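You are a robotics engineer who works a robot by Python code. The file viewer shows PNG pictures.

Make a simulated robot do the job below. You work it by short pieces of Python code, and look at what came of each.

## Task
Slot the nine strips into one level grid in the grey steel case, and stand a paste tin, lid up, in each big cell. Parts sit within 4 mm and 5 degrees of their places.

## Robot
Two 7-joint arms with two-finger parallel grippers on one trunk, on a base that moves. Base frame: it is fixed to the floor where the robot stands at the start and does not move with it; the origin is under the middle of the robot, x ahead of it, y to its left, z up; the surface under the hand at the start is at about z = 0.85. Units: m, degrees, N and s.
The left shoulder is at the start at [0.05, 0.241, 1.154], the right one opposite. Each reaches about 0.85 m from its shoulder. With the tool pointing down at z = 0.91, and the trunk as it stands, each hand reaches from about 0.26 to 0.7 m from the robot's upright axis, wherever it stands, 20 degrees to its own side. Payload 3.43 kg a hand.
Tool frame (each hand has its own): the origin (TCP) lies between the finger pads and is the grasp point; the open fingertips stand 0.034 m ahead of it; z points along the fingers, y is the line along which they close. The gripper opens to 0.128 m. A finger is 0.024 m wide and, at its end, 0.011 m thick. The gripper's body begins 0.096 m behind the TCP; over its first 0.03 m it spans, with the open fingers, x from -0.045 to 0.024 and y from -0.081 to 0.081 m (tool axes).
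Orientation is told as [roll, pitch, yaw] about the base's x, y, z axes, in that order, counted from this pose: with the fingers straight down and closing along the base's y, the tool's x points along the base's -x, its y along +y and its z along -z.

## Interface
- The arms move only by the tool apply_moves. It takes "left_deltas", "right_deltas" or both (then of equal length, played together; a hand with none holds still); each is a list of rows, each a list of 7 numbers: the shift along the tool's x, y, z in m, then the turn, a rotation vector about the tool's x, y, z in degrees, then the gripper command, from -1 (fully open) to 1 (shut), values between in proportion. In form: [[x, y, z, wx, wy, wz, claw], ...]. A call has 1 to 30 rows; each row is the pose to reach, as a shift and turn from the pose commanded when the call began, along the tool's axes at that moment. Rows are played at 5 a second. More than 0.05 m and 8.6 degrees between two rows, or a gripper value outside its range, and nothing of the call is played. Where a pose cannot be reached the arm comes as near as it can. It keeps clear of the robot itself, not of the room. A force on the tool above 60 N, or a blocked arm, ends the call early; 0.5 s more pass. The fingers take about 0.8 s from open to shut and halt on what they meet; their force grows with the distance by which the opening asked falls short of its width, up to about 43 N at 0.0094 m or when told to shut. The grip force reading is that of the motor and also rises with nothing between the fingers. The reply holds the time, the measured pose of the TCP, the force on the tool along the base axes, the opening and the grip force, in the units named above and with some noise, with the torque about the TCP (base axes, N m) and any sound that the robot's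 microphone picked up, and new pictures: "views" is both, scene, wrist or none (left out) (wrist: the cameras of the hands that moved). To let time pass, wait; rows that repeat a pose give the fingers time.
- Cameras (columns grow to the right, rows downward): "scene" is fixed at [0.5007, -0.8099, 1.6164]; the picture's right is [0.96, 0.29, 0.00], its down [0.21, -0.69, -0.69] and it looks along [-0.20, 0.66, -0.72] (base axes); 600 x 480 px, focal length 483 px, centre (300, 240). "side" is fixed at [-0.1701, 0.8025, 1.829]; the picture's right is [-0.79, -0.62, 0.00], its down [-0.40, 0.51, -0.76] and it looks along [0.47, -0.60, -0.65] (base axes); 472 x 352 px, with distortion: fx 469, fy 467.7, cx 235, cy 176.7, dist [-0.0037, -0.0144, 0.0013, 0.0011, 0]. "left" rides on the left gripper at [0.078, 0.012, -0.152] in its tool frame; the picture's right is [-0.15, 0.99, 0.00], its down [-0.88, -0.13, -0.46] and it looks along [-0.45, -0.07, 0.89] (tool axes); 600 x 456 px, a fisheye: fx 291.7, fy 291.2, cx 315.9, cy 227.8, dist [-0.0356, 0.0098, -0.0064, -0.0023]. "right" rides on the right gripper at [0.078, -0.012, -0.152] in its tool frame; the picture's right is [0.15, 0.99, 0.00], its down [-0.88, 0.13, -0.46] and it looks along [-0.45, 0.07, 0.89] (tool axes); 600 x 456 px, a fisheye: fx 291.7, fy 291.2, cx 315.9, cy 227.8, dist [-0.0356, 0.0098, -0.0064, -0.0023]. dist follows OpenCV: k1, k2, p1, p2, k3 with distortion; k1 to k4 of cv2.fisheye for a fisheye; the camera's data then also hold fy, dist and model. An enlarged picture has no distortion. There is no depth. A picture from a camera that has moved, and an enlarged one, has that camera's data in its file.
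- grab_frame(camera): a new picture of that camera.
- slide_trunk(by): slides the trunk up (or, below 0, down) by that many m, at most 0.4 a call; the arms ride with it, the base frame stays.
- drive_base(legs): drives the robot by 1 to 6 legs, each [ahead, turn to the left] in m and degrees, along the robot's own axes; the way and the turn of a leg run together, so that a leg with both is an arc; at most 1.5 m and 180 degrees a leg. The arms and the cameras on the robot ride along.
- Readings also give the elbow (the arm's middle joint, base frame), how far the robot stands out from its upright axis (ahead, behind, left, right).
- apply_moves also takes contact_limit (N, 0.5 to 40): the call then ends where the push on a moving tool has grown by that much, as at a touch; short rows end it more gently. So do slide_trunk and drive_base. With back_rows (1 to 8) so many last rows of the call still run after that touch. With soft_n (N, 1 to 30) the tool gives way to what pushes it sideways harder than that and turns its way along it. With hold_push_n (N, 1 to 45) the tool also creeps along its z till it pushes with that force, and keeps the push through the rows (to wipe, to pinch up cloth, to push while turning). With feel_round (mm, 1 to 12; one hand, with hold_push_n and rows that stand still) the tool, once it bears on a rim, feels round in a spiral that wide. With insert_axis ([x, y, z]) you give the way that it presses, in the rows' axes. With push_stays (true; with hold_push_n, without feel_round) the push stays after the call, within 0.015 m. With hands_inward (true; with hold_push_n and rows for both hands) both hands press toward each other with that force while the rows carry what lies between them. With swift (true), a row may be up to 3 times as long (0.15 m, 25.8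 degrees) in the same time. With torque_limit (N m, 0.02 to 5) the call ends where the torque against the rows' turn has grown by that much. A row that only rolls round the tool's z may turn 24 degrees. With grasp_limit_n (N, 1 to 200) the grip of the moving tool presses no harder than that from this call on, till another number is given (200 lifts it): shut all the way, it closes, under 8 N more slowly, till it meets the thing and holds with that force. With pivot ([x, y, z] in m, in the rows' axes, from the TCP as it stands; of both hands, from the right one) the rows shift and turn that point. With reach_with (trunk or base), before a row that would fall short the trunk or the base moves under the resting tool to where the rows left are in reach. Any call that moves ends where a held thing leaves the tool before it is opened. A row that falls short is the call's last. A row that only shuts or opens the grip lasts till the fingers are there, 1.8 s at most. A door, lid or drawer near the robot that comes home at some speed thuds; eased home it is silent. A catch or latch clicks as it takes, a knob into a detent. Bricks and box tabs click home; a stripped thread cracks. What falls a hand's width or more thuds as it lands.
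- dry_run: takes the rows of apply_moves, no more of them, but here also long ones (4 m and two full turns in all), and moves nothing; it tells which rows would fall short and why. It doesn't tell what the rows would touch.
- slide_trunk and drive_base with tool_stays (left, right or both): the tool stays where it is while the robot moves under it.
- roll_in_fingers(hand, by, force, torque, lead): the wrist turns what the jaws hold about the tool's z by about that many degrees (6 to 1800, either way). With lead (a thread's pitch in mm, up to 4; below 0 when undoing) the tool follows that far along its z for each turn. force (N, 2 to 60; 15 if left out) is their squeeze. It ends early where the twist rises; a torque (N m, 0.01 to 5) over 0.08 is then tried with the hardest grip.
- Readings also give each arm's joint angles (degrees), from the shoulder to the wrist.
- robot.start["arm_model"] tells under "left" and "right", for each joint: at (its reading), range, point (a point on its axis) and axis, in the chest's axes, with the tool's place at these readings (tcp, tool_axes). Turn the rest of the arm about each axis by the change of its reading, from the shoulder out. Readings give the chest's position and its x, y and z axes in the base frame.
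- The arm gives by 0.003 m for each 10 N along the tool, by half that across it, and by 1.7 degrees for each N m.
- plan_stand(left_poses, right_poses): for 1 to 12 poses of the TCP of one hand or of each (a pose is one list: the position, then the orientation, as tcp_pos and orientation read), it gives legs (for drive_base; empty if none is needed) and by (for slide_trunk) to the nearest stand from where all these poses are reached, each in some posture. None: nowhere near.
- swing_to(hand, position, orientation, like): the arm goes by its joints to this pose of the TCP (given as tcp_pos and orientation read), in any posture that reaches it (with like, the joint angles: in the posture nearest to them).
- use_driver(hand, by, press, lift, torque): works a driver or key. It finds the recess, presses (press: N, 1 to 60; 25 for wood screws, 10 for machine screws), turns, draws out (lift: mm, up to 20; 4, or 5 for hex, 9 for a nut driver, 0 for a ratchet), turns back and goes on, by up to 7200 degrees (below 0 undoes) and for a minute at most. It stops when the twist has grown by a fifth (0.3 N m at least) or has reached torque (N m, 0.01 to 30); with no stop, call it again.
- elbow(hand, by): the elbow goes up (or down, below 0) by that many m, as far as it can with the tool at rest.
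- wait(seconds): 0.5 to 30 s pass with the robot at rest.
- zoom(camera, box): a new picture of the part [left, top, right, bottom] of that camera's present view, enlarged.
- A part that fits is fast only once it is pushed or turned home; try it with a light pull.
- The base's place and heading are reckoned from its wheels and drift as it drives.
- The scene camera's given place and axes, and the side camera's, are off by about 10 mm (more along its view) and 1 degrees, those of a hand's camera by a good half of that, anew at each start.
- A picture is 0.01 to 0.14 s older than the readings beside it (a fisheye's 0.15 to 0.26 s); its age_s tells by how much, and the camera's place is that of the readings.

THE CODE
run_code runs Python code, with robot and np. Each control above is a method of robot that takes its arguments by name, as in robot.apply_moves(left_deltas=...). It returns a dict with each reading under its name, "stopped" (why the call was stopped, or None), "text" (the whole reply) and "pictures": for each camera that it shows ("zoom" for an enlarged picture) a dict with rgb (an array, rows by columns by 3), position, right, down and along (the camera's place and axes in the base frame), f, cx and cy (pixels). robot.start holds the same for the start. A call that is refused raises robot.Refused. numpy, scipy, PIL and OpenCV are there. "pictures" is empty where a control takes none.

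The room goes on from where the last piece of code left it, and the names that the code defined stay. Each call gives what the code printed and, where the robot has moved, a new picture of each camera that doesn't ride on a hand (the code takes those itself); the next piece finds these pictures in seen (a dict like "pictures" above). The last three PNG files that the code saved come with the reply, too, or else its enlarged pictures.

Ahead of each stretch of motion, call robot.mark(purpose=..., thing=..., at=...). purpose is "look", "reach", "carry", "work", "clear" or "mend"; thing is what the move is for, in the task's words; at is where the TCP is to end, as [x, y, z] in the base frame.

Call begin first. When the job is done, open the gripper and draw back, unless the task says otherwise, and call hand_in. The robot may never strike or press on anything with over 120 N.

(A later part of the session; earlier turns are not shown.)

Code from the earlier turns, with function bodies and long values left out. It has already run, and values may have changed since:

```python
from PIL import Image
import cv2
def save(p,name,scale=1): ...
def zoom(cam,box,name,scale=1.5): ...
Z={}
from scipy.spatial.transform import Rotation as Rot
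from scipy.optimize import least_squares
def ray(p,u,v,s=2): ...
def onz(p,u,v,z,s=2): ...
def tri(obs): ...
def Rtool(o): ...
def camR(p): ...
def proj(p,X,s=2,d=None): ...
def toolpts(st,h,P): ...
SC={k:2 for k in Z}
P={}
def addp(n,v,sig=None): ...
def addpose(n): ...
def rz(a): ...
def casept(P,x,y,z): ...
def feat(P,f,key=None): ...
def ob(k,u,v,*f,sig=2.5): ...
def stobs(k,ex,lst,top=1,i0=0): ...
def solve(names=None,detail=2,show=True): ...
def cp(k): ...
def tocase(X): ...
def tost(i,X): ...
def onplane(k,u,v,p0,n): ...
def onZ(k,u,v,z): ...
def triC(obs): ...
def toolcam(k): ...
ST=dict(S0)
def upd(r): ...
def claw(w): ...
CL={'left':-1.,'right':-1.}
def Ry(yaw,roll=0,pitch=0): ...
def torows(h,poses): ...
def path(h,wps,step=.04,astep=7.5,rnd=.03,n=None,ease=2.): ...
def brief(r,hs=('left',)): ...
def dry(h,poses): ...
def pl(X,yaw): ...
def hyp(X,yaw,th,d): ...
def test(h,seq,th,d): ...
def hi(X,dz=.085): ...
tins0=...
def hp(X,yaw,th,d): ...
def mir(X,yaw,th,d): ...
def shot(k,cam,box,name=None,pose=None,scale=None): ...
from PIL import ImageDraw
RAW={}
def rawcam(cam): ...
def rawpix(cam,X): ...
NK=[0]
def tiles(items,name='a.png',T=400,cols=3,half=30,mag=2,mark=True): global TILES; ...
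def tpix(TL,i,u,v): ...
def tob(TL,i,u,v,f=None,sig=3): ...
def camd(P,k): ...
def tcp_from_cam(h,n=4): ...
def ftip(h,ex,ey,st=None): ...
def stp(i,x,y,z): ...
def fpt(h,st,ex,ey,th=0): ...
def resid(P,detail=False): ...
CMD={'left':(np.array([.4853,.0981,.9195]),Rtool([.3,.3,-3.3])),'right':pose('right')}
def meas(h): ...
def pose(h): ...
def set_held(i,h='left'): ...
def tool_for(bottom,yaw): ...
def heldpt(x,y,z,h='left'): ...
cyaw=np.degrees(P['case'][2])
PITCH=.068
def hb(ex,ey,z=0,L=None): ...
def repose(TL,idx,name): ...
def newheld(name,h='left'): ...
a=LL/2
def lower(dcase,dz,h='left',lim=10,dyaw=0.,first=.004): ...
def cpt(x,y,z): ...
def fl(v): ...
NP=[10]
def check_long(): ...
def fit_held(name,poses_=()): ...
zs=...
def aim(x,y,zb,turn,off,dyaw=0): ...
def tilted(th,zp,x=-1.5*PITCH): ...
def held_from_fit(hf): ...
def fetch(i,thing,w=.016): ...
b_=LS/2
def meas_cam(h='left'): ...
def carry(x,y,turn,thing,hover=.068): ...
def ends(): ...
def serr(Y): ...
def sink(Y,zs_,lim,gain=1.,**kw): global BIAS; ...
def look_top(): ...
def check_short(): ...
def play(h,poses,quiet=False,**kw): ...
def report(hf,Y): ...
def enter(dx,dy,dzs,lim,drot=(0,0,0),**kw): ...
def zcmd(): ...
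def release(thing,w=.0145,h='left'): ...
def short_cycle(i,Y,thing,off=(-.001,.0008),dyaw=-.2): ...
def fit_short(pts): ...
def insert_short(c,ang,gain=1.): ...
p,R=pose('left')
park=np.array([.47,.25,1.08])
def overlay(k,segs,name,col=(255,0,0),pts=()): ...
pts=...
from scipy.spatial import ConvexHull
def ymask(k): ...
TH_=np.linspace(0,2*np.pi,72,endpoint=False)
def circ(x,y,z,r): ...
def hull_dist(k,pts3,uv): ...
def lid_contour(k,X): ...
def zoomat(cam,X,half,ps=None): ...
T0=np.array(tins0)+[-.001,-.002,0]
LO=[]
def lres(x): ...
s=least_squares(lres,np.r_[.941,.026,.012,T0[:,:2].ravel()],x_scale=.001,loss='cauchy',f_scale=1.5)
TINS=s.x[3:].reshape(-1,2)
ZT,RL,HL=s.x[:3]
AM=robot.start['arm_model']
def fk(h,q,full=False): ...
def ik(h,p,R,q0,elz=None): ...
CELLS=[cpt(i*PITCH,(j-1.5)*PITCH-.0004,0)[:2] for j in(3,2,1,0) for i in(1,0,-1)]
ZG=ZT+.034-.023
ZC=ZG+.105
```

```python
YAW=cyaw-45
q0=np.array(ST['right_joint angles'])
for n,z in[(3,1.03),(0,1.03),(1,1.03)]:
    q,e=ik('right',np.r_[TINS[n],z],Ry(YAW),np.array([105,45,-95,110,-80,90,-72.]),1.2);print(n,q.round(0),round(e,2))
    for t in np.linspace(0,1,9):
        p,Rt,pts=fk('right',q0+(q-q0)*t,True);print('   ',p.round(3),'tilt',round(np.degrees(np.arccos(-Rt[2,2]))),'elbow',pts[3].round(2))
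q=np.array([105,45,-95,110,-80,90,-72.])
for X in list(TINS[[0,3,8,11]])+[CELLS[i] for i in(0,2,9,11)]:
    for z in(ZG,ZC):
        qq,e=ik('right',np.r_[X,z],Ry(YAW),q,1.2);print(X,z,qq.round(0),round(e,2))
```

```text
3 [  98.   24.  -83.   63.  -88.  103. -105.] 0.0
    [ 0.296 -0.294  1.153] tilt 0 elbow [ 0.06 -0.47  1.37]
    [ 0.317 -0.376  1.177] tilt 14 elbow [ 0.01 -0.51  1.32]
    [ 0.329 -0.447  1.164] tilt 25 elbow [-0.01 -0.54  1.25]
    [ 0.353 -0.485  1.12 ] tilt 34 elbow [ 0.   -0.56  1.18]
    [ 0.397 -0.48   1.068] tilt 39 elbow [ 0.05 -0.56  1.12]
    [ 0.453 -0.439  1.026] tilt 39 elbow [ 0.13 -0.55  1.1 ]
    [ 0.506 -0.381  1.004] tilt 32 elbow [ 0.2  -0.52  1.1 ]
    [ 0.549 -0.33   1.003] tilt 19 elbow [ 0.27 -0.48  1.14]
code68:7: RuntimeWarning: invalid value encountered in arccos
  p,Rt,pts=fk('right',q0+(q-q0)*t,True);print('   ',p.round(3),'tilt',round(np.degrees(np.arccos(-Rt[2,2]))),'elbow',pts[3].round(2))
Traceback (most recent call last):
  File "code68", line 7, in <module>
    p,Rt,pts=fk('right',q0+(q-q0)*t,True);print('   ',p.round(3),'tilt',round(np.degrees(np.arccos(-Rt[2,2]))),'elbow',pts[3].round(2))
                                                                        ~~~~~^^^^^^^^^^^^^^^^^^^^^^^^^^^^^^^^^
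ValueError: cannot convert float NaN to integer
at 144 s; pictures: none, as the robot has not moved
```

```python
for n,z in[(0,1.04),(1,1.04),(2,1.04)]:
    q,e=ik('right',np.r_[TINS[n],z],Ry(YAW),np.array([105,45,-95,110,-80,90,-72.]),1.2);print(n,q.round(0),round(e,2))
    for t in np.linspace(0,1,9):
        p,Rt,pts=fk('right',q0+(q-q0)*t,True);tips=p+np.array([[0,.075,.034],[0,-.075,.034]])@Rt.T;print('   ',p.round(3),'tilt',round(np.degrees(np.arccos(min(1,-Rt[2,2])))),'low',tips[:,2].min().round(3),'elbow',pts[3].round(2))
q=np.array([105,45,-95,110,-80,90,-72.])
for X in list(TINS[[0,3,8,11]])+[CELLS[i] for i in(0,2,9,11)]:
    for z in(ZG,ZC):
        qq,e=ik('right',np.r_[X,z],Ry(YAW),q,1.2);print(X,round(z,3),qq.round(0),round(e,2))
```

```text
0 [102.  57. -77. 129. -70. 103. -69.] 0.0
    [ 0.296 -0.294  1.153] tilt 0 low 1.119 elbow [ 0.06 -0.47  1.37]
    [ 0.285 -0.348  1.153] tilt 6 low 1.112 elbow [ 0.   -0.5   1.34]
    [ 0.273 -0.38   1.137] tilt 11 low 1.089 elbow [-0.03 -0.52  1.29]
    [ 0.271 -0.389  1.112] tilt 17 low 1.059 elbow [-0.03 -0.54  1.23]
    [ 0.28  -0.378  1.086] tilt 21 low 1.032 elbow [-0.01 -0.55  1.19]
    [ 0.294 -0.352  1.066] tilt 22 low 1.013 elbow [ 0.03 -0.56  1.16]
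    [ 0.309 -0.322  1.053] tilt 19 low 1.003 elbow [ 0.08 -0.56  1.15]
    [ 0.32  -0.296  1.044] tilt 12 low 1.001 elbow [ 0.14 -0.55  1.16]
    [ 0.329 -0.283  1.04 ] tilt 0 low 1.006 elbow [ 0.18 -0.53  1.2 ]
1 [100.  48. -80. 110. -77. 104. -80.] 0.0
    [ 0.296 -0.294  1.153] tilt 0 low 1.119 elbow [ 0.06 -0.47  1.37]
    [ 0.295 -0.356  1.159] tilt 8 low 1.116 elbow [ 0.   -0.5   1.33]
    [ 0.291 -0.399  1.145] tilt 15 low 1.093 elbow [-0.02 -0.53  1.28]
    [ 0.297 -0.417  1.117] tilt 21 low 1.059 elbow [-0.02 -0.55  1.22]
    [ 0.317 -0.409  1.086] tilt 25 low 1.027 elbow [ 0.01 -0.56  1.17]
    [ 0.344 -0.383  1.061] tilt 26 low 1.005 elbow [ 0.06 -0.56  1.14]
    [ 0.373 -0.346  1.046] tilt 23 low 0.994 elbow [ 0.12 -0.56  1.13]
    [ 0.397 -0.312  1.039] tilt 14 low 0.994 elbow [ 0.18 -0.54  1.16]
    [ 0.418 -0.294  1.04 ] tilt 0 low 1.006 elbow [ 0.22 -0.51  1.2 ]
2 [ 99.  38. -81.  89. -83. 104. -91.] 0.0
    [ 0.296 -0.294  1.153] tilt 0 low 1.119 elbow [ 0.06 -0.47  1.37]
    [ 0.305 -0.365  1.167] tilt 10 low 1.121 elbow [ 0.01 -0.51  1.33]
    [ 0.308 -0.42   1.154] tilt 19 low 1.097 elbow [-0.02 -0.53  1.26]
    [ 0.323 -0.446  1.121] tilt 26 low 1.058 elbow [-0.01 -0.55  1.2 ]
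    [ 0.354 -0.442  1.083] tilt 31 low 1.02 elbow [ 0.03 -0.56  1.15]
    [ 0.395 -0.41   1.052] tilt 32 low 0.992 elbow [ 0.09 -0.56  1.12]
    [ 0.436 -0.365  1.035] tilt 27 low 0.98 elbow [ 0.16 -0.54  1.12]
    [ 0.471 -0.323  1.03 ] tilt 16 low 0.984 elbow [ 0.22 -0.52  1.15]
    [ 0.502 -0.298  1.04 ] tilt 0 low 1.006 elbow [ 0.27 -0.47  1.2 ]
[ 0.329  -0.2833] 0.955 [105.  59. -99. 134. -82.  88. -70.] 0.0
[ 0.329  -0.2833] 1.06 [101.  56. -72. 127. -68. 107. -68.] 0.0
[ 0.5862 -0.3032] 0.955 [  99.   26. -100.   67.  -80.   88. -104.] 0.0
[ 0.5862 -0.3032] 1.06 [  97.   22.  -75.   60.  -93.  109. -106.] 0.0
[ 0.3253 -0.4408] 0.955 [ 140.   80. -137.  122.  -82.   88. -105.] 0.0
[ 0.3253 -0.4408] 1.06 [ 123.   78.  -99.  116.  -73.  108. -103.] 0.0
[ 0.596  -0.4638] 0.955 [ 100.   31. -108.   45.  -75.   87. -131.] 0.0
[ 0.596  -0.4638] 1.06 [  97.   25.  -67.   34. -109.  110. -136.] 0.0
[0.5169 0.0138] 0.955 [ 98.  -9. -95.  67. -80.  88. -68.] 0.0
[0.5169 0.0138] 1.06 [ 97. -13. -71.  60. -93. 109. -70.] 0.0
[0.3811 0.0212] 0.955 [ 98.  -3. -90. 100. -82.  88. -41.] 0.0
[0.3811 0.0212] 1.06 [ 97.  -6. -70.  94. -82. 108. -41.] 0.0
[ 0.5058 -0.1899] 0.955 [ 99.  25. -96.  92. -82.  88. -77.] 0.0
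[ 0.5058 -0.1899] 1.06 [ 97.  22. -75.  86. -84. 108. -78.] 0.0
[ 0.37   -0.1825] 0.955 [100.  36. -93. 124. -82.  88. -56.] 0.0
[ 0.37   -0.1825] 1.06 [ 98.  33. -70. 118. -72. 107. -54.] 0.0
at 144 s; pictures: none, as the robot has not moved
```

```python
ZT=.943;ZG=ZT+.034-.023;ZC=ZG+.104
X=TINS[0];robot.mark(purpose='reach',thing='paste tin',at=fl(np.r_[X,ZG]))
r=upd(robot.swing_to(hand='right',position=fl(np.r_[X,1.035]),orientation=[0.,0.,float(YAW)],like=[102.,57.,-80.,129.,-70.,101.,-69.]));brief(r,('right',))
CMD['right']=(np.r_[X,1.035],Ry(YAW))
save(rawcam('right'),'a.png',2);print(tcp_from_cam('right',1))
```

```text
right t 148.3 [0.3284, -0.2825, 1.0357] [-0.1, -0.2, -48.3] F [0.0, 0.2, 1.1] M [-0.01, 0.02, -0.03] w 0.1281 g 0.1 J [103.2, 57.3, -78.9, 129.6, -70.1, 102.3, -68.6]
(array([[ 0.329 , -0.2841,  1.035 ]]), array([[ -0.0237,  -0.105 , -48.2128]]))
at 148 s; pictures: scene, side, a.png
```

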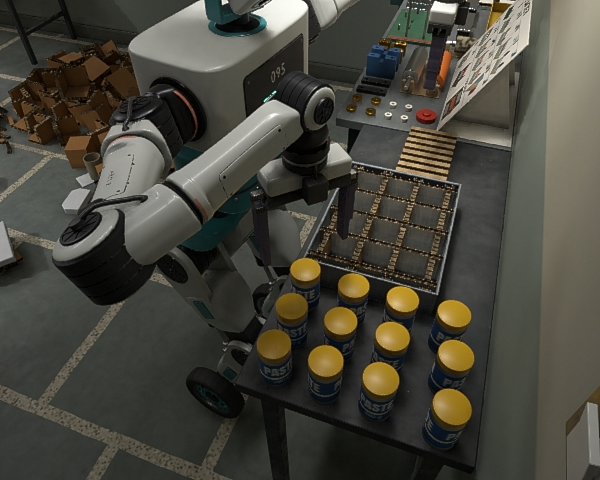

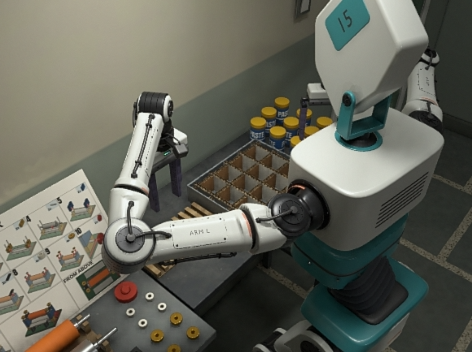

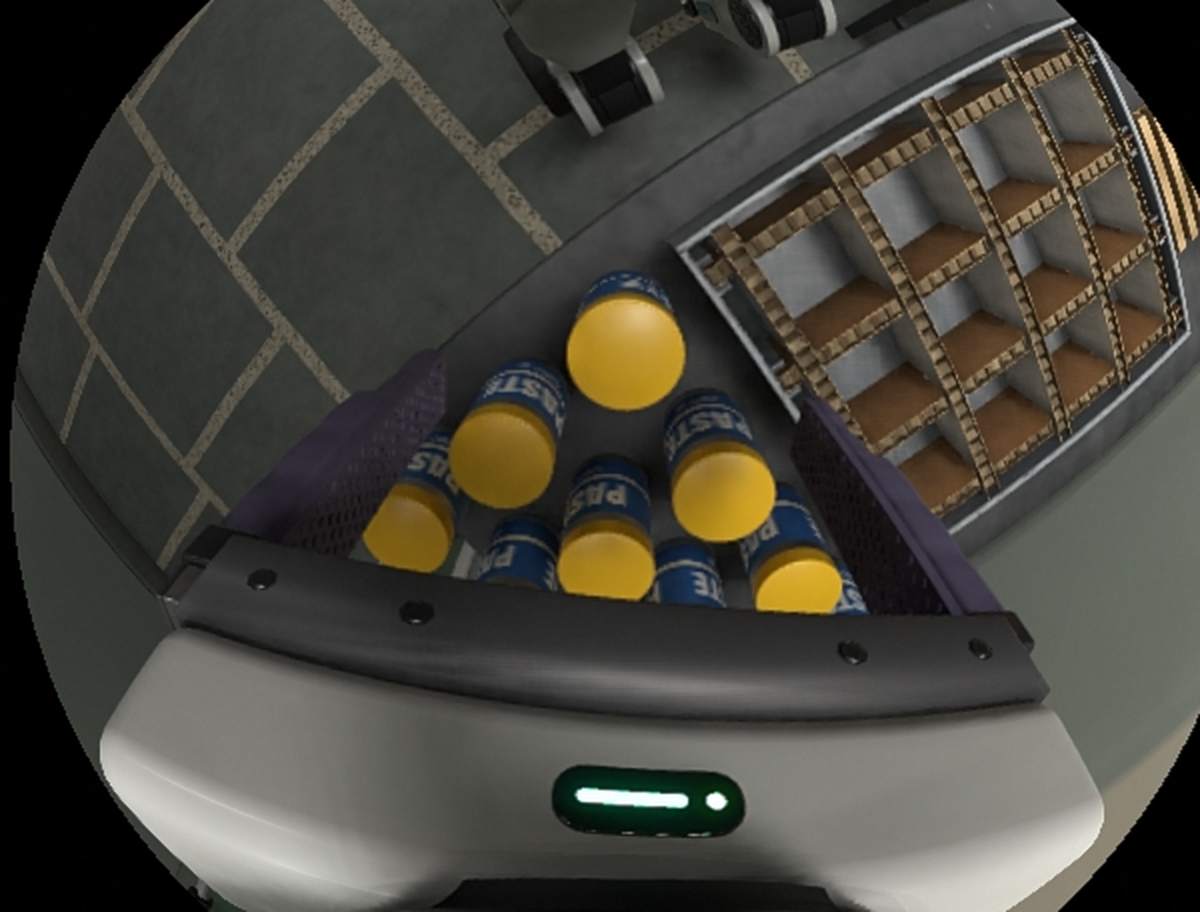

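```python
def fit_lid(k,X,zt=None,free_r=False,hl=None):
    c=lid_contour(k,X)
    if c is None: return None
    zt=X[2] if zt is None else zt;hl=hl or .012
    f=lambda x:hull_dist(k,np.r_[circ(x[0],x[1],zt,x[2] if free_r else RL),circ(x[0],x[1],zt-hl,x[2] if free_r else RL)],c)+.5
    s=least_squares(f,np.r_[X[:2],[RL] if free_r else []],x_scale=.001,loss='soft_l1',f_scale=2)
    s=least_squares(f,s.x,x_scale=.001,loss='cauchy',f_scale=1.5)
    return s.x,float(np.mean(np.abs(s.fun)<2))
for i in(0,1,4):
    X=np.r_[TINS[i],ZT];k=zoomat('right',X,55,'R51');x,q=fit_lid(k,X,free_r=True);print(i,((x[:2]-X[:2])*1000).round(1),x[2],q)
TI=tiles([('right','R51',('case',-1,-1,1)),('right','R51',('case',1,1,1)),('right','R51',cpt(-.5*PITCH-.005,-.0595-.0004,zs),[cpt(-.5*PITCH+.005,-.0595-.0004,zs)])],half=40)
```

```text
0 [ 0.9 -0. ] 0.026590865717457765 0.9931972789115646
1 [ 1.1 -0.1] 0.026607544276852833 1.0
4 [ 0.9 -0.5] 0.0266133391619926 0.8989169675090253
at 148 s; pictures: a.png
```

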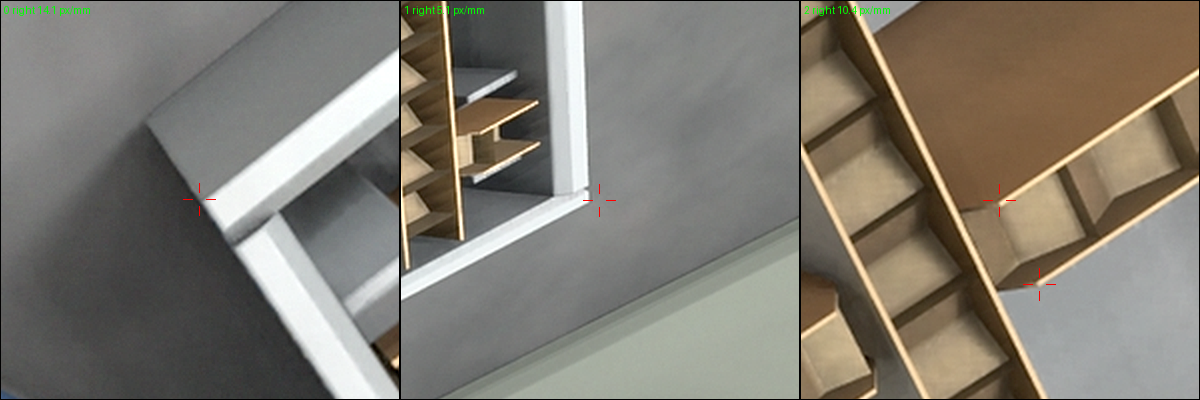

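```python
TINS=TINS+[.0007,-.0001];RG=Ry(YAW);WO=.068
CELLS=[cpt(i*PITCH,(j-1.5)*PITCH-.0004,0)[:2] for j in(3,2,1,0) for i in(-1,0,1)]
def grip_tin(n):
    X=TINS[n];p,_=pose('right');robot.mark(purpose='reach',thing='paste tin',at=fl(np.r_[X,ZG]))
    zh=ZT+.034+.03
    if np.linalg.norm(p[:2]-X)<.01: wps=[(np.r_[X,zh],RG,claw(WO)),(np.r_[X,ZG],None,None)]
    else: wps=[(np.r_[p[:2],zh],None,None),(np.r_[X,zh],RG,claw(WO)),(np.r_[X,ZG],None,None)]
    poses=path('right',wps,rnd=.018,step=.04 if len(wps)==3 else .025)
    t=robot.dry_run(right_deltas=torows('right',poses))['text']
    if 'every row' not in t: print(t);return False
    r=play('right',poses,quiet=True)
    if r['stopped']: return False
    if abs(r['right_force'][2])>4: brief(r,('right',));return False
    r=play('right',[(poses[-1][0],RG,1.)]*2,grasp_limit_n=20,quiet=True);print('grip',n,r['right_gripper_width'],r['right_grip_force'],r['right_force'])
    return not r['stopped'] and .046<r['right_gripper_width']<.056
def carry_tin(m,off=(0,0)):
    Cc=CELLS[m]+off;p,_=pose('right');robot.mark(purpose='carry',thing='paste tin',at=fl(np.r_[Cc,ZG+.001]))
    poses=path('right',[(np.r_[p[:2],ZC],None,None),(np.r_[Cc,ZC],RG,None),(np.r_[Cc,ZG+.068],None,None)],rnd=.012,step=.04)
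    t=robot.dry_run(right_deltas=torows('right',poses))['text']
    if 'every row' not in t: print(t);return False
    r=play('right',poses+[poses[-1]]);return not r['stopped']
def check_tin(m):
    NP[0]+=1;ps='R%d'%NP[0];p,_=pose('right');zb=p[2]-ZG+.852;Cc=CELLS[m];c_=tocase(np.r_[Cc,0])
    for cam in('scene','side','right','left'): rawcam(cam)
    ks=[zoomat('scene',np.r_[Cc,zb+.035],45),zoomat('right',np.r_[Cc,zb+.04],90,ps),zoomat('left',np.r_[Cc,zb+.035],45,'L60')]
    ims=[]
    for k in ks:
        if k is None: continue
        sq=[cpt(c_[0]+u*.029,c_[1]+v*.029,zs) for u,v in[(-1,-1),(1,-1),(1,1),(-1,1),(-1,-1)]]
        overlay(k,[circ(*Cc,zb,.0257),circ(*Cc,zb+.091,RL),circ(*Cc,zb+.079,RL),sq],'tmp.jpg');ims.append(Image.open('tmp.jpg').copy().resize((700,700)))
    M=Image.new('RGB',(700*len(ims),700))
    for i,im in enumerate(ims): M.paste(im,(700*i,0))
    M.save('a.png');return ks
if grip_tin(0) and carry_tin(0): ks=check_tin(0)
```

```text
right t 149.7 [0.3335, -0.278, 0.9743] [4.1, -1.8, -48.0] F [-0.6, 5.8, 50.1] M [1.06, -1.68, 0.2] w 0.0694 g 3.4 J [94.3, 61.1, -82.1, 135.4, -83.0, 93.4, -69.3]
  > right joints allow a turn about the tool's z of: [240.0, -100.0]
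at 150 s; pictures: scene, side
```

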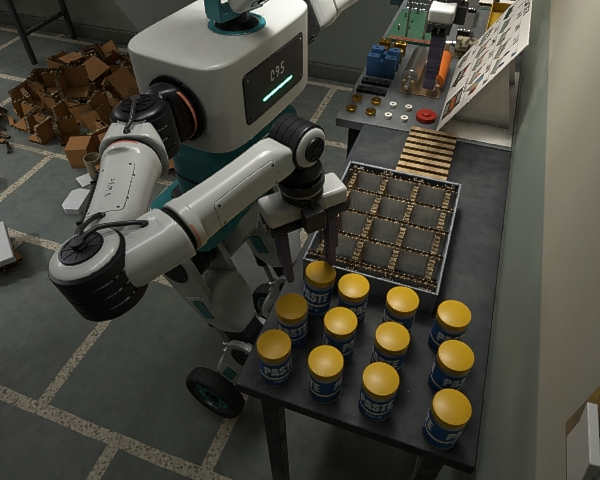

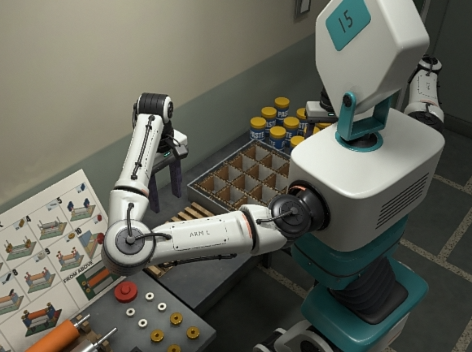

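```python
print(r['text'] if False else ST['text'])
save(rawcam('right'),'a.png',2)
shot('m1','scene',[260,210,385,340],'b.png')
shot('m2','left',[0,130,100,240],'c.png',pose='L60')
```

```text
time: 149.7
left_tcp_pos: [0.4658, 0.2522, 1.0812]
left_orientation: [-0.2, -0.4, -2.9]
left_force: [-0.2, 0.2, 0.2]
left_wrist_torque: [0.01, -0.02, 0.01]
left_gripper_width: 0.0601
left_grip_force: 0.1
left_joint angles: [116.6, 73.1, -87.7, 117.8, 110.5, -110.2, 57.7]
left_elbow: [0.315, 0.4844, 1.2034]
right_tcp_pos: [0.3335, -0.278, 0.9743]
right_orientation: [4.1, -1.8, -48.0]
right_force: [-0.6, 5.8, 50.1]
right_wrist_torque: [1.06, -1.68, 0.2]
right_gripper_width: 0.0694
right_grip_force: 3.4
right_joint angles: [94.3, 61.1, -82.1, 135.4, -83.0, 93.4, -69.3]
right_elbow: [0.1679, -0.5438, 1.1726]
right joints allow a turn about the tool's z of: [240.0, -100.0]
trunk travel left (down, up): [-0.326, 0.075]
robot x, y, heading: [0.0541, -0.0045, -12.1]
stands out: [0.391, 0.28, 0.597, 0.561]
chest position: [0.0576, -0.0037, 1.1551]
chest axes: [[0.978, -0.2087, 0.003], [0.2087, 0.978, -0.0021], [-0.0024, 0.0027, 1.0]]
at 150 s; pictures: a.png, b.png, c.png
```

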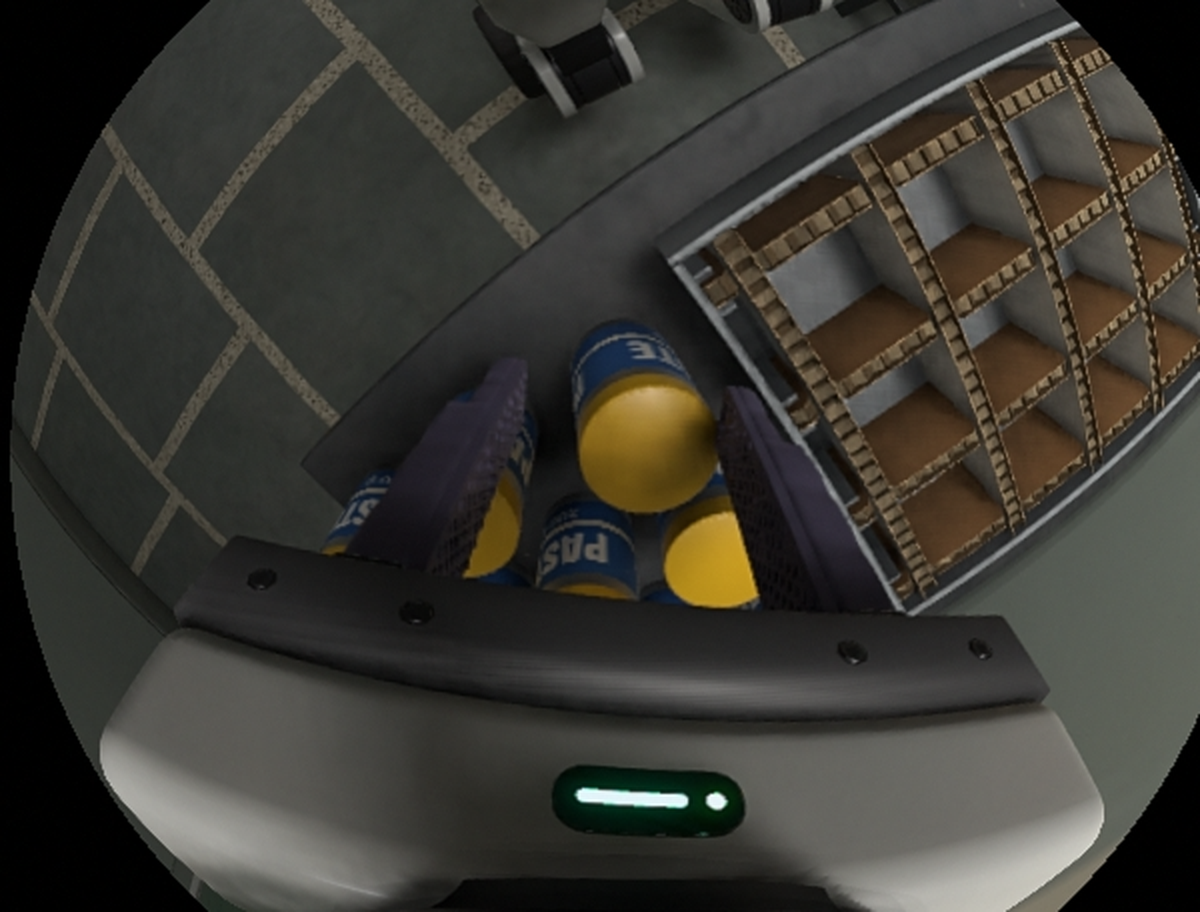

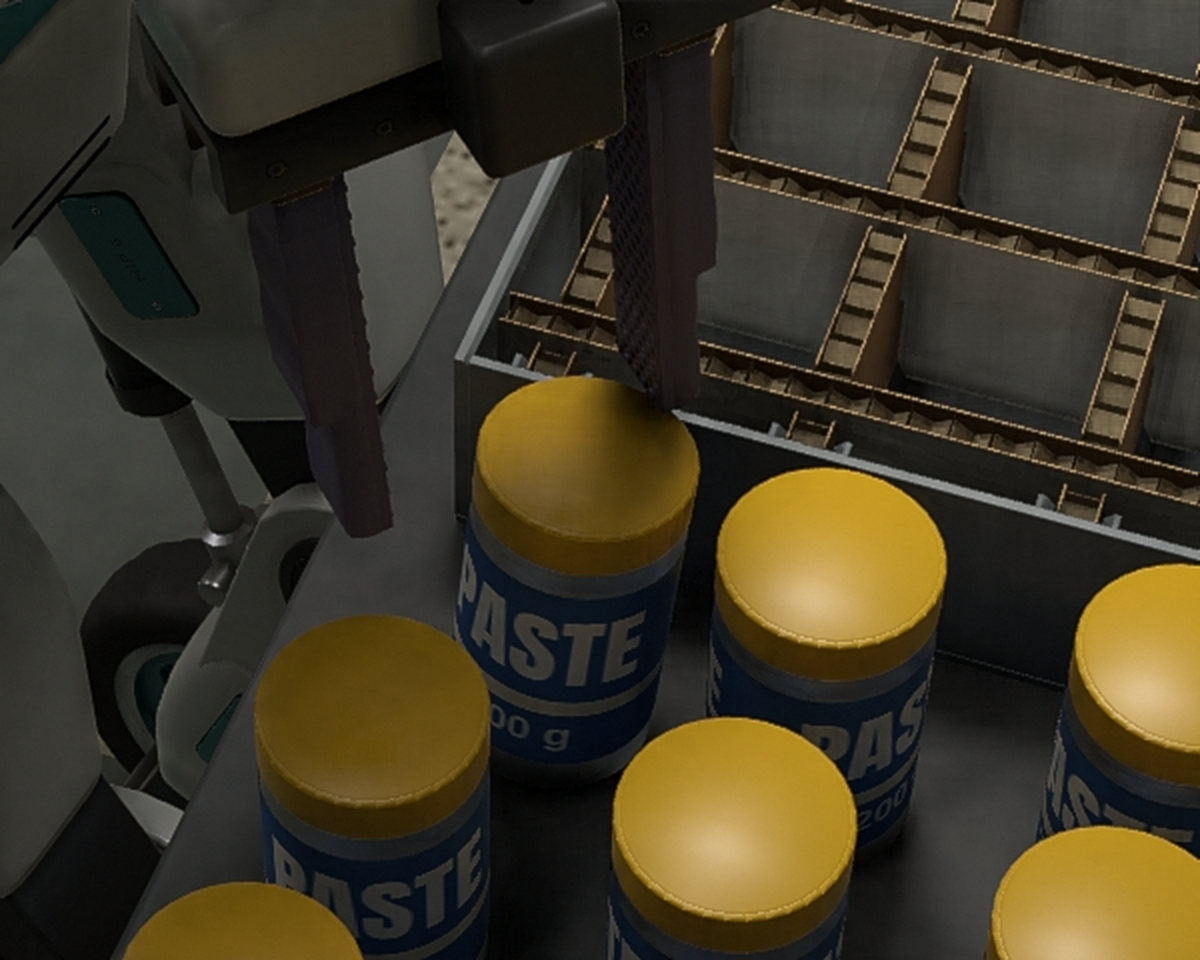

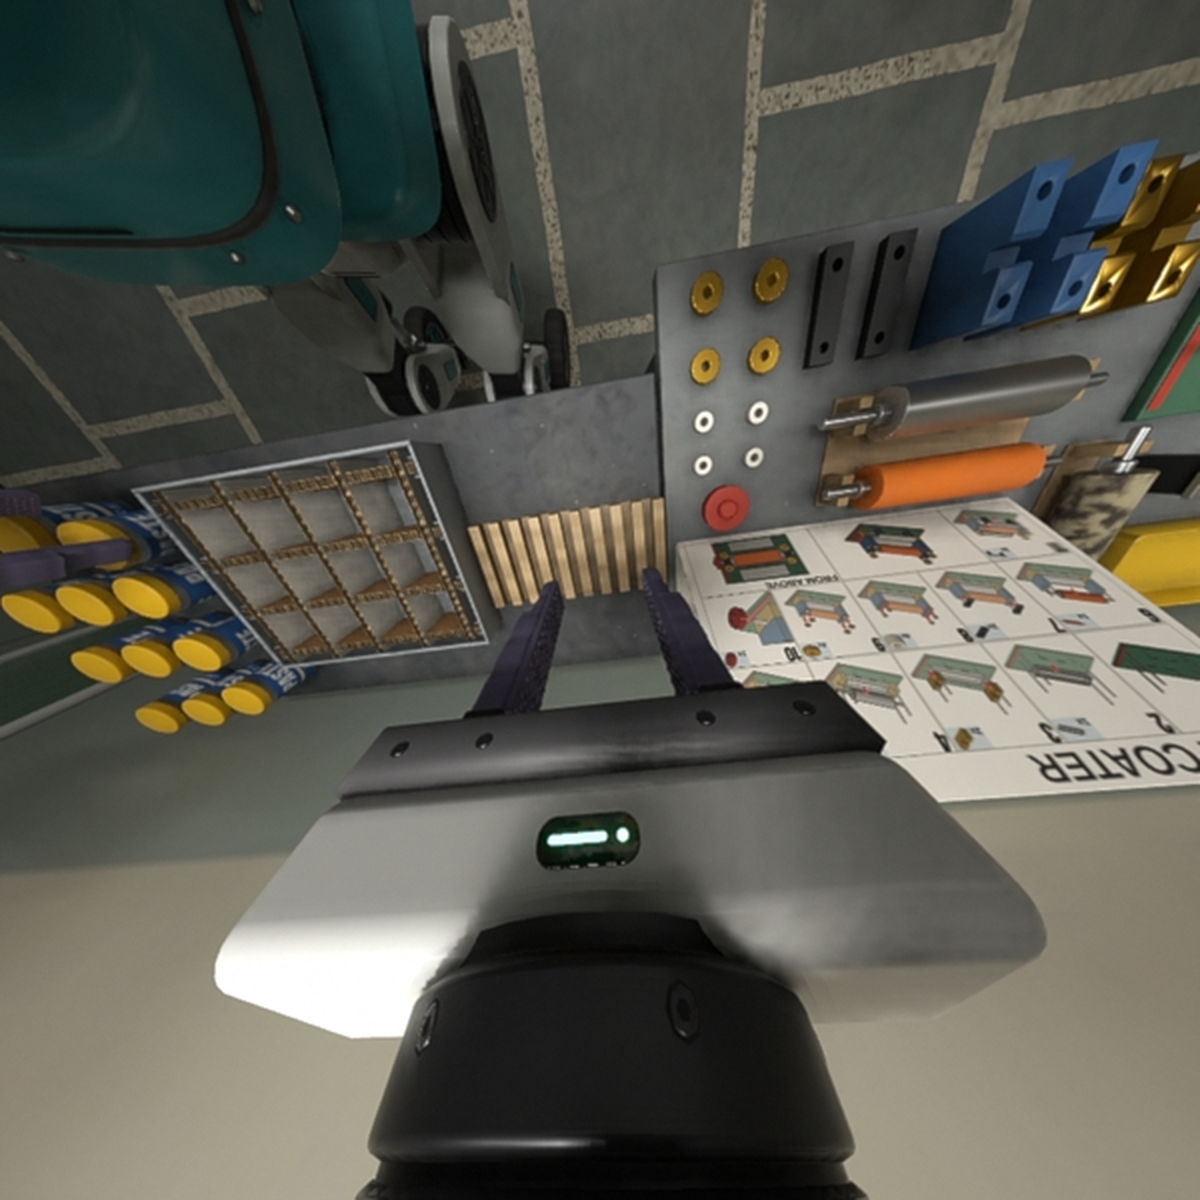

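```python
X=TINS[0];robot.mark(purpose='mend',thing='paste tin',at=fl(np.r_[X,.99]))
r=play('right',[(np.r_[X,z],RG,claw(w)) for z,w in[(.961,.068),(.967,.068),(.972,.068),(.976,.068),(.980,.068),(.985,.074),(.99,.084),(.99,.084),(.99,.084)]])
r=upd(robot.wait(seconds=.5));brief(r,('right',))
save(rawcam('right'),'a.png',2)
shot('m1','scene',[260,210,385,340],'b.png');rawcam('scene')
for cam in('right','scene'):
    X=np.r_[TINS[0],ZT];k=zoomat(cam,X,70 if cam=='right' else 40,'R52' if cam=='right' else None);x,q=fit_lid(k,X);print(cam,((x[:2]-X[:2])*1000).round(1),q)
```

```text
right t 151.8 [0.3293, -0.2844, 0.9896] [0.0, 0.1, -48.1] F [0.8, -0.1, -0.3] M [0.04, 0.01, -0.01] w 0.0843 g 0.1 J [98.4, 58.8, -82.7, 132.4, -76.9, 97.7, -69.1]
  > right joints allow a turn about the tool's z of: [240.0, -100.0]
   err mm [-0.4 -1.  -0.4] deg [0.07 0.07 0.16]
right t 152.3 [0.3293, -0.2844, 0.9898] [0.0, 0.0, -48.1] F [-0.2, -0.1, -0.2] M [0.0, 0.01, 0.0] w 0.0843 g 0.0 J [98.4, 58.8, -82.7, 132.4, -76.9, 97.7, -69.1]
right [21.9 -5.5] 0.9922480620155039
scene [20.3 -5.6] 1.0
at 152 s; pictures: scene, side, a.png, b.png
```

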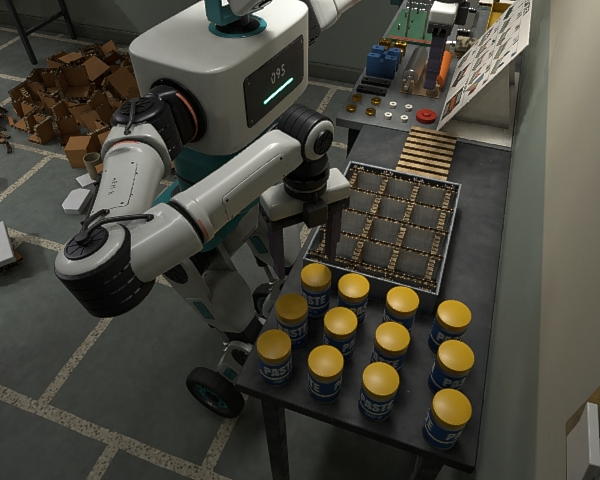

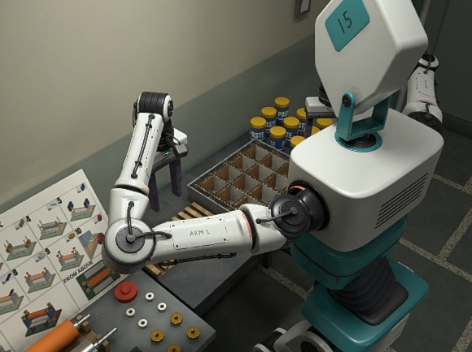

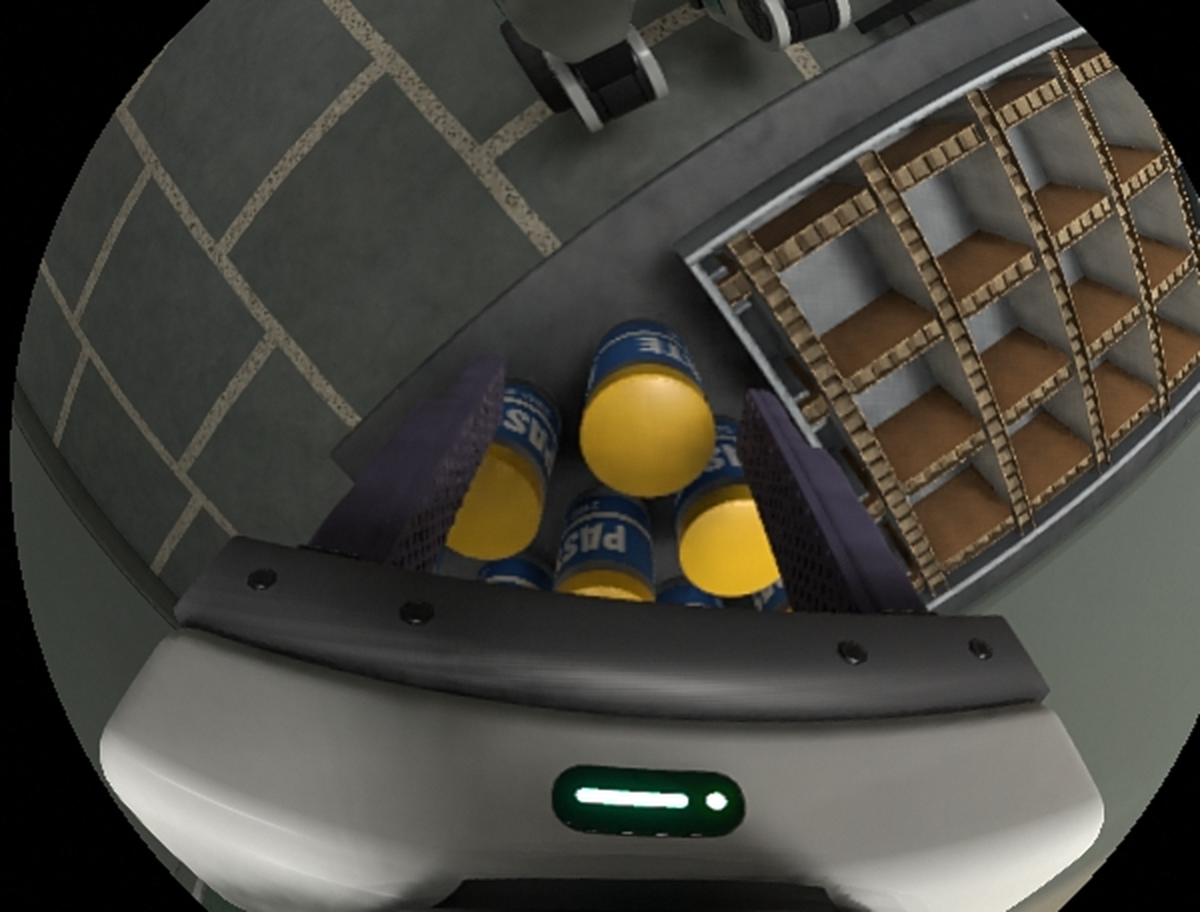

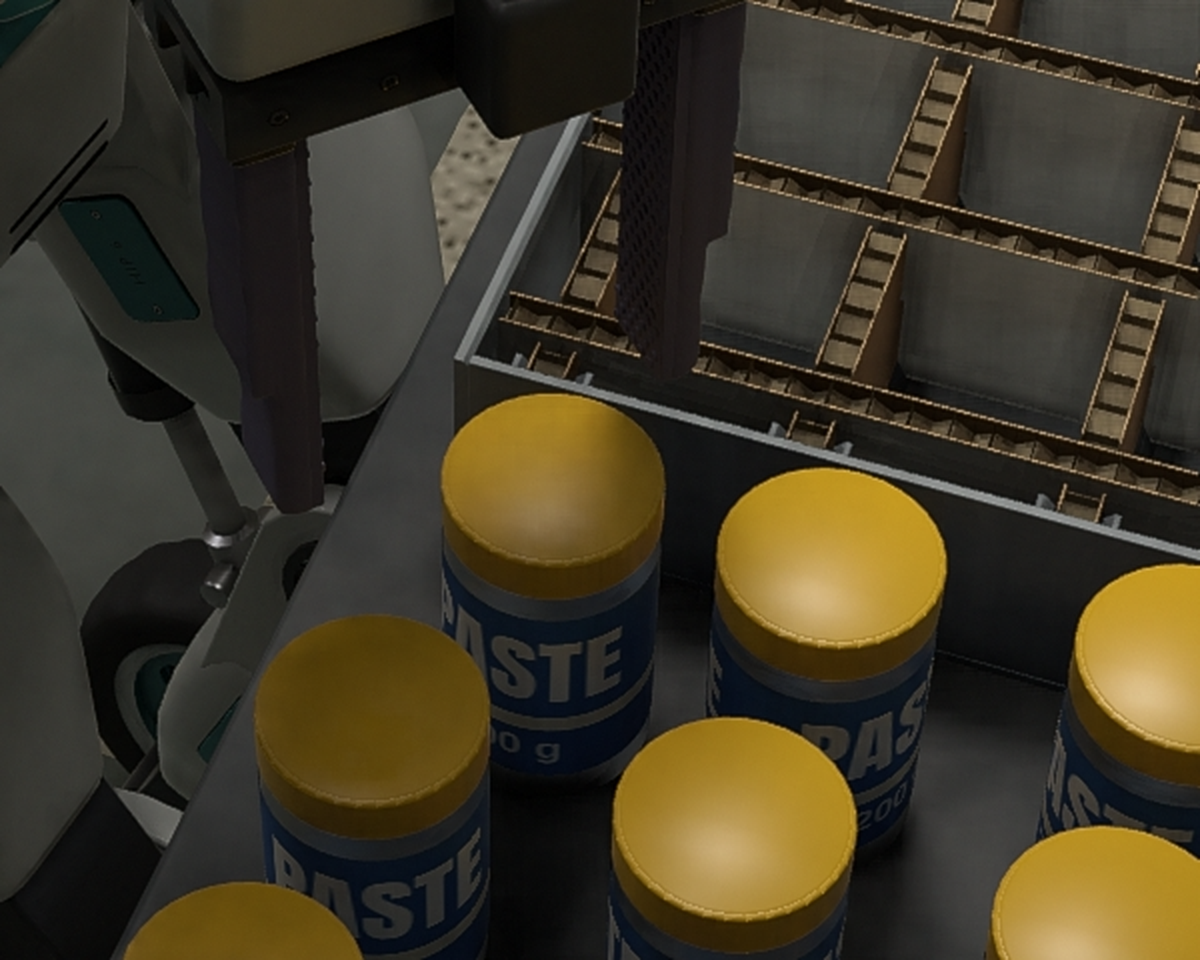

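```python
TINS[0]=TINS[0]+[.0207,-.0055]
ZH=ZT+.034+.008
def tin_offset(n):
    NP[0]+=1;rawcam('right');X=np.r_[TINS[n],ZT];k=zoomat('right',X,70,'R%d'%NP[0]);o=fit_lid(k,X)
    pc=tcp_from_cam('right',1)[0][0]
    if o is None: return None
    d=o[0][:2]-pc[:2];print('tin',n,'from the tool, mm',(d*1000).round(1),'fit',round(o[1],2),'cam tcp - cmd',((pc-CMD['right'][0])*1000).round(1));return d
def grip_tin(n):
    X=TINS[n];p,_=pose('right');robot.mark(purpose='reach',thing='paste tin',at=fl(np.r_[X,ZG]))
    zh=ZT+.034+.035
    if np.linalg.norm(p[:2]-X)<.04: poses=path('right',[(np.r_[X,ZH],RG,claw(WO))],step=.015)
    else:
        up=[(np.r_[p[:2],p[2]+dz],RG,CL['right']) for dz in(.005,.015)];c0=CMD['right'];CMD['right']=up[-1][:2]
        poses=up+path('right',[(np.r_[p[:2],zh],None,None),(np.r_[X,zh],RG,claw(WO)),(np.r_[X,ZH],None,None)],rnd=.014,step=.038);CMD['right']=c0
    t=robot.dry_run(right_deltas=torows('right',poses))['text']
    if 'every row' not in t: print(t);return False
    r=play('right',poses,quiet=True)
    if r['stopped'] or np.linalg.norm(r['right_force'])>4: brief(r,('right',));return False
    d=tin_offset(n)
    if d is None or np.linalg.norm(d)>.005: return False
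    r=play('right',[(np.r_[X,z],RG,claw(WO)) for z in np.linspace(ZH,ZG,4)[1:]],contact_limit=5,quiet=True)
    if r['stopped']: return False
    r=play('right',[(np.r_[X,ZG],RG,1.)]*2,grasp_limit_n=20,quiet=True);print('grip',n,r['right_gripper_width'],r['right_grip_force'],r['right_force'],r['right_joint angles'])
    return not r['stopped'] and .046<r['right_gripper_width']<.056
def carry_tin(m,off=(0,0)):
    Cc=CELLS[m]+off;p,_=pose('right');robot.mark(purpose='carry',thing='paste tin',at=fl(np.r_[Cc,ZG+.001]))
    up=[(np.r_[p[:2],p[2]+dz],RG,1.) for dz in(.005,.018,.036,.056,.076)];c0=CMD['right'];CMD['right']=up[-1][:2]
    rest=path('right',[(np.r_[p[:2],ZC+.004],None,None),(np.r_[Cc,ZC+.004],RG,None),(np.r_[Cc,ZC-.002],None,None)],rnd=.012,step=.036,ease=1.5);CMD['right']=c0
    down=[(np.r_[Cc,z],RG,1.) for z in(ZC-.008,ZC-.019,ZC-.030,ZG+.068)]
    poses=up+rest+down
    t=robot.dry_run(right_deltas=torows('right',poses))['text']
    if 'every row' not in t: print(t);return False
    r=play('right',poses);return not r['stopped']
ok=grip_tin(0)
if ok: ok=carry_tin(0)
if ok: ks=check_tin(0)
```

```text
tin 0 from the tool, mm [ 2.2 -0.2] fit 0.99 cam tcp - cmd [ 1.5 -1.3  0.5]
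grip 0 0.0514 21.3 [0.4, 0.3, -0.5] [93.1, 58.1, -85.5, 129.4, -84.2, 94.4, -72.2]
right t 161.2 [0.3802, 0.0226, 1.0204] [0.0, 0.1, -48.2] F [0.6, 0.7, -3.1] M [0.04, -0.02, -0.03] w 0.0514 g 20.8 J [106.5, -3.2, -85.5, 96.6, -73.2, 91.5, -43.1]
  > right joints allow a turn about the tool's z of: [240.0, -130.0]
   err mm [-0.9  1.4 -1.6] deg [0.07 0.07 0.06]
at 161 s; pictures: scene, side
```

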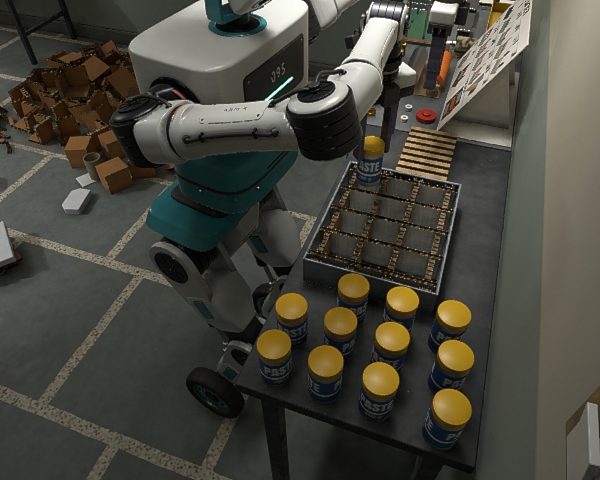

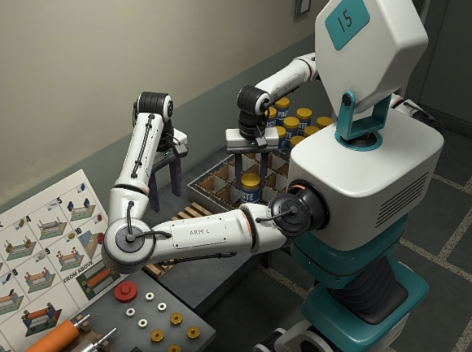

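View /workdir/runs/start0/a.png

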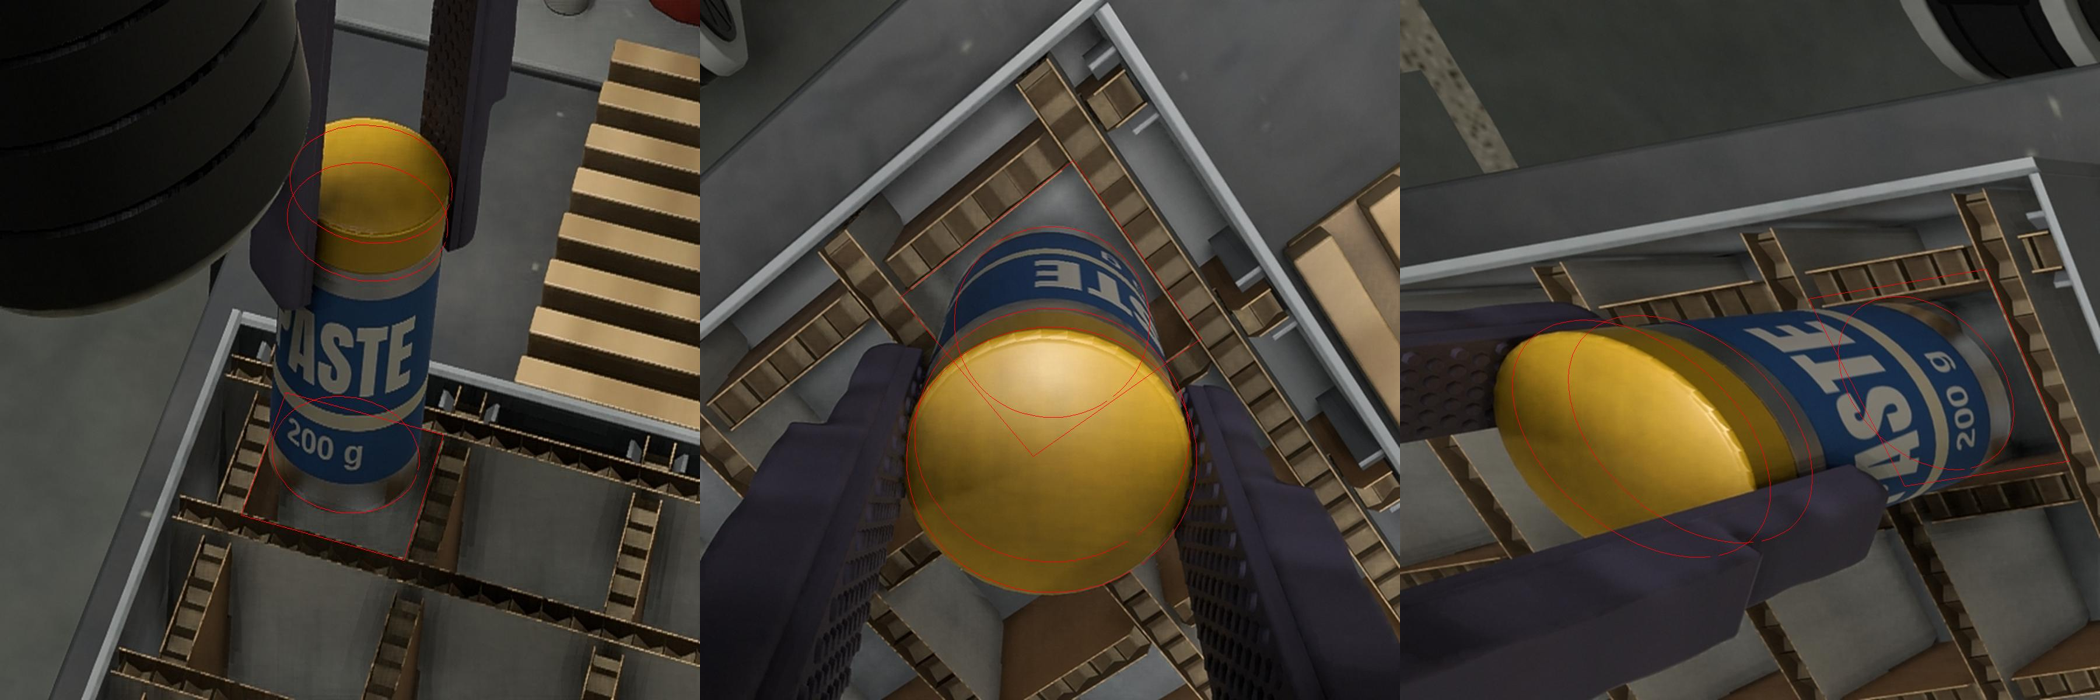

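```python
def set_tin(m,off=(0,0)):
    Cc=CELLS[m]+off
    r=play('right',[(np.r_[Cc,z],RG,1.) for z in np.linspace(ZG+.056,ZG-.002,5)],contact_limit=6,quiet=True)
    z=r['right_tcp_pos'][2];print('set',m,'z over grip height, mm',round((z-ZG)*1000,1),'F',r['right_force'],'stopped' if r['stopped'] else '')
    if z>ZG+.006: return False
    p,_=pose('right');p=p.copy();p[2]=max(p[2],ZG+.0005)
    robot.mark(purpose='clear',thing='paste tin',at=fl(np.r_[Cc,ZT+.069]))
    r=play('right',[(p,RG,claw(WO))]*2,quiet=True);return not r['stopped'] and r['right_gripper_width']>.06
def check_tin(m,name='a.png'):
    NP[0]+=1;ps='R%d'%NP[0];p,_=pose('right');zb=p[2]-ZG+.852;Cc=CELLS[m];c_=tocase(np.r_[Cc,0])
    for cam in('scene','right'): rawcam(cam)
    ks=[zoomat('scene',np.r_[Cc,zb+.035],42),zoomat('right',np.r_[Cc,zb+.04],90,ps)]
    M=Image.new('RGB',(1200,600))
    for i,k in enumerate(ks):
        sq=[cpt(c_[0]+u*.029,c_[1]+v*.029,zs) for u,v in[(-1,-1),(1,-1),(1,1),(-1,1),(-1,-1)]]
        SC[k]=1 if Z[k]['rgb'].shape[0]==600 else 1.25
        overlay(k,[circ(*Cc,zb,.0257),circ(*Cc,zb+.091,RL),sq],'/tmp/tmp.bmp');M.paste(Image.open('/tmp/tmp.bmp'),(600*i,0))
    M.save(name);return ks
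ok=set_tin(0) and grip_tin(1) and carry_tin(1)
if ok: ks=check_tin(1)
```

```text
right t 164.8 [0.3813, 0.0207, 0.9574] [0.0, 0.1, -48.2] F [0.2, -0.2, -2.4] M [0.0, -0.03, 0.03] w 0.0514 g 21.1 J [101.6, -3.3, -92.5, 99.3, -79.0, 85.0, -41.8]
STOPPED stopped in row 5 (right hand): the force on the tool changed by as much as was asked; the commanded pose now lies on the row's line, as far along as the tool got
  > right joints allow a turn about the tool's z of: [230.0, -130.0]
  > stopped in row 5 (right hand): the force on the tool changed by as much as was asked; the commanded pose now lies on the row's line, as far along as the tool got
   err mm [ 0.2 -0.5  5.4] deg [0.07 0.07 0.06]
set 0 z over grip height, mm 3.4 F [0.2, -0.2, -2.4] stopped
tin 1 from the tool, mm [-0.3  2.1] fit 1.0 cam tcp - cmd [-0.6 -1.3 -0.7]
grip 1 0.0516 17.0 [0.5, -0.2, 1.0] [96.2, 50.4, -91.1, 114.3, -84.8, 91.7, -79.8]
right t 177.0 [0.4478, 0.0177, 1.0224] [0.0, 0.0, -48.2] F [0.1, -0.2, -2.5] M [0.02, -0.03, 0.01] w 0.0511 g 21.2 J [106.2, -5.0, -88.5, 82.1, -73.9, 92.2, -56.1]
  > right joints allow a turn about the tool's z of: [240.0, -110.0]
   err mm [-1.2  0.2  0.4] deg [0.   0.   0.06]
at 177 s; pictures: scene, side, a.png
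```

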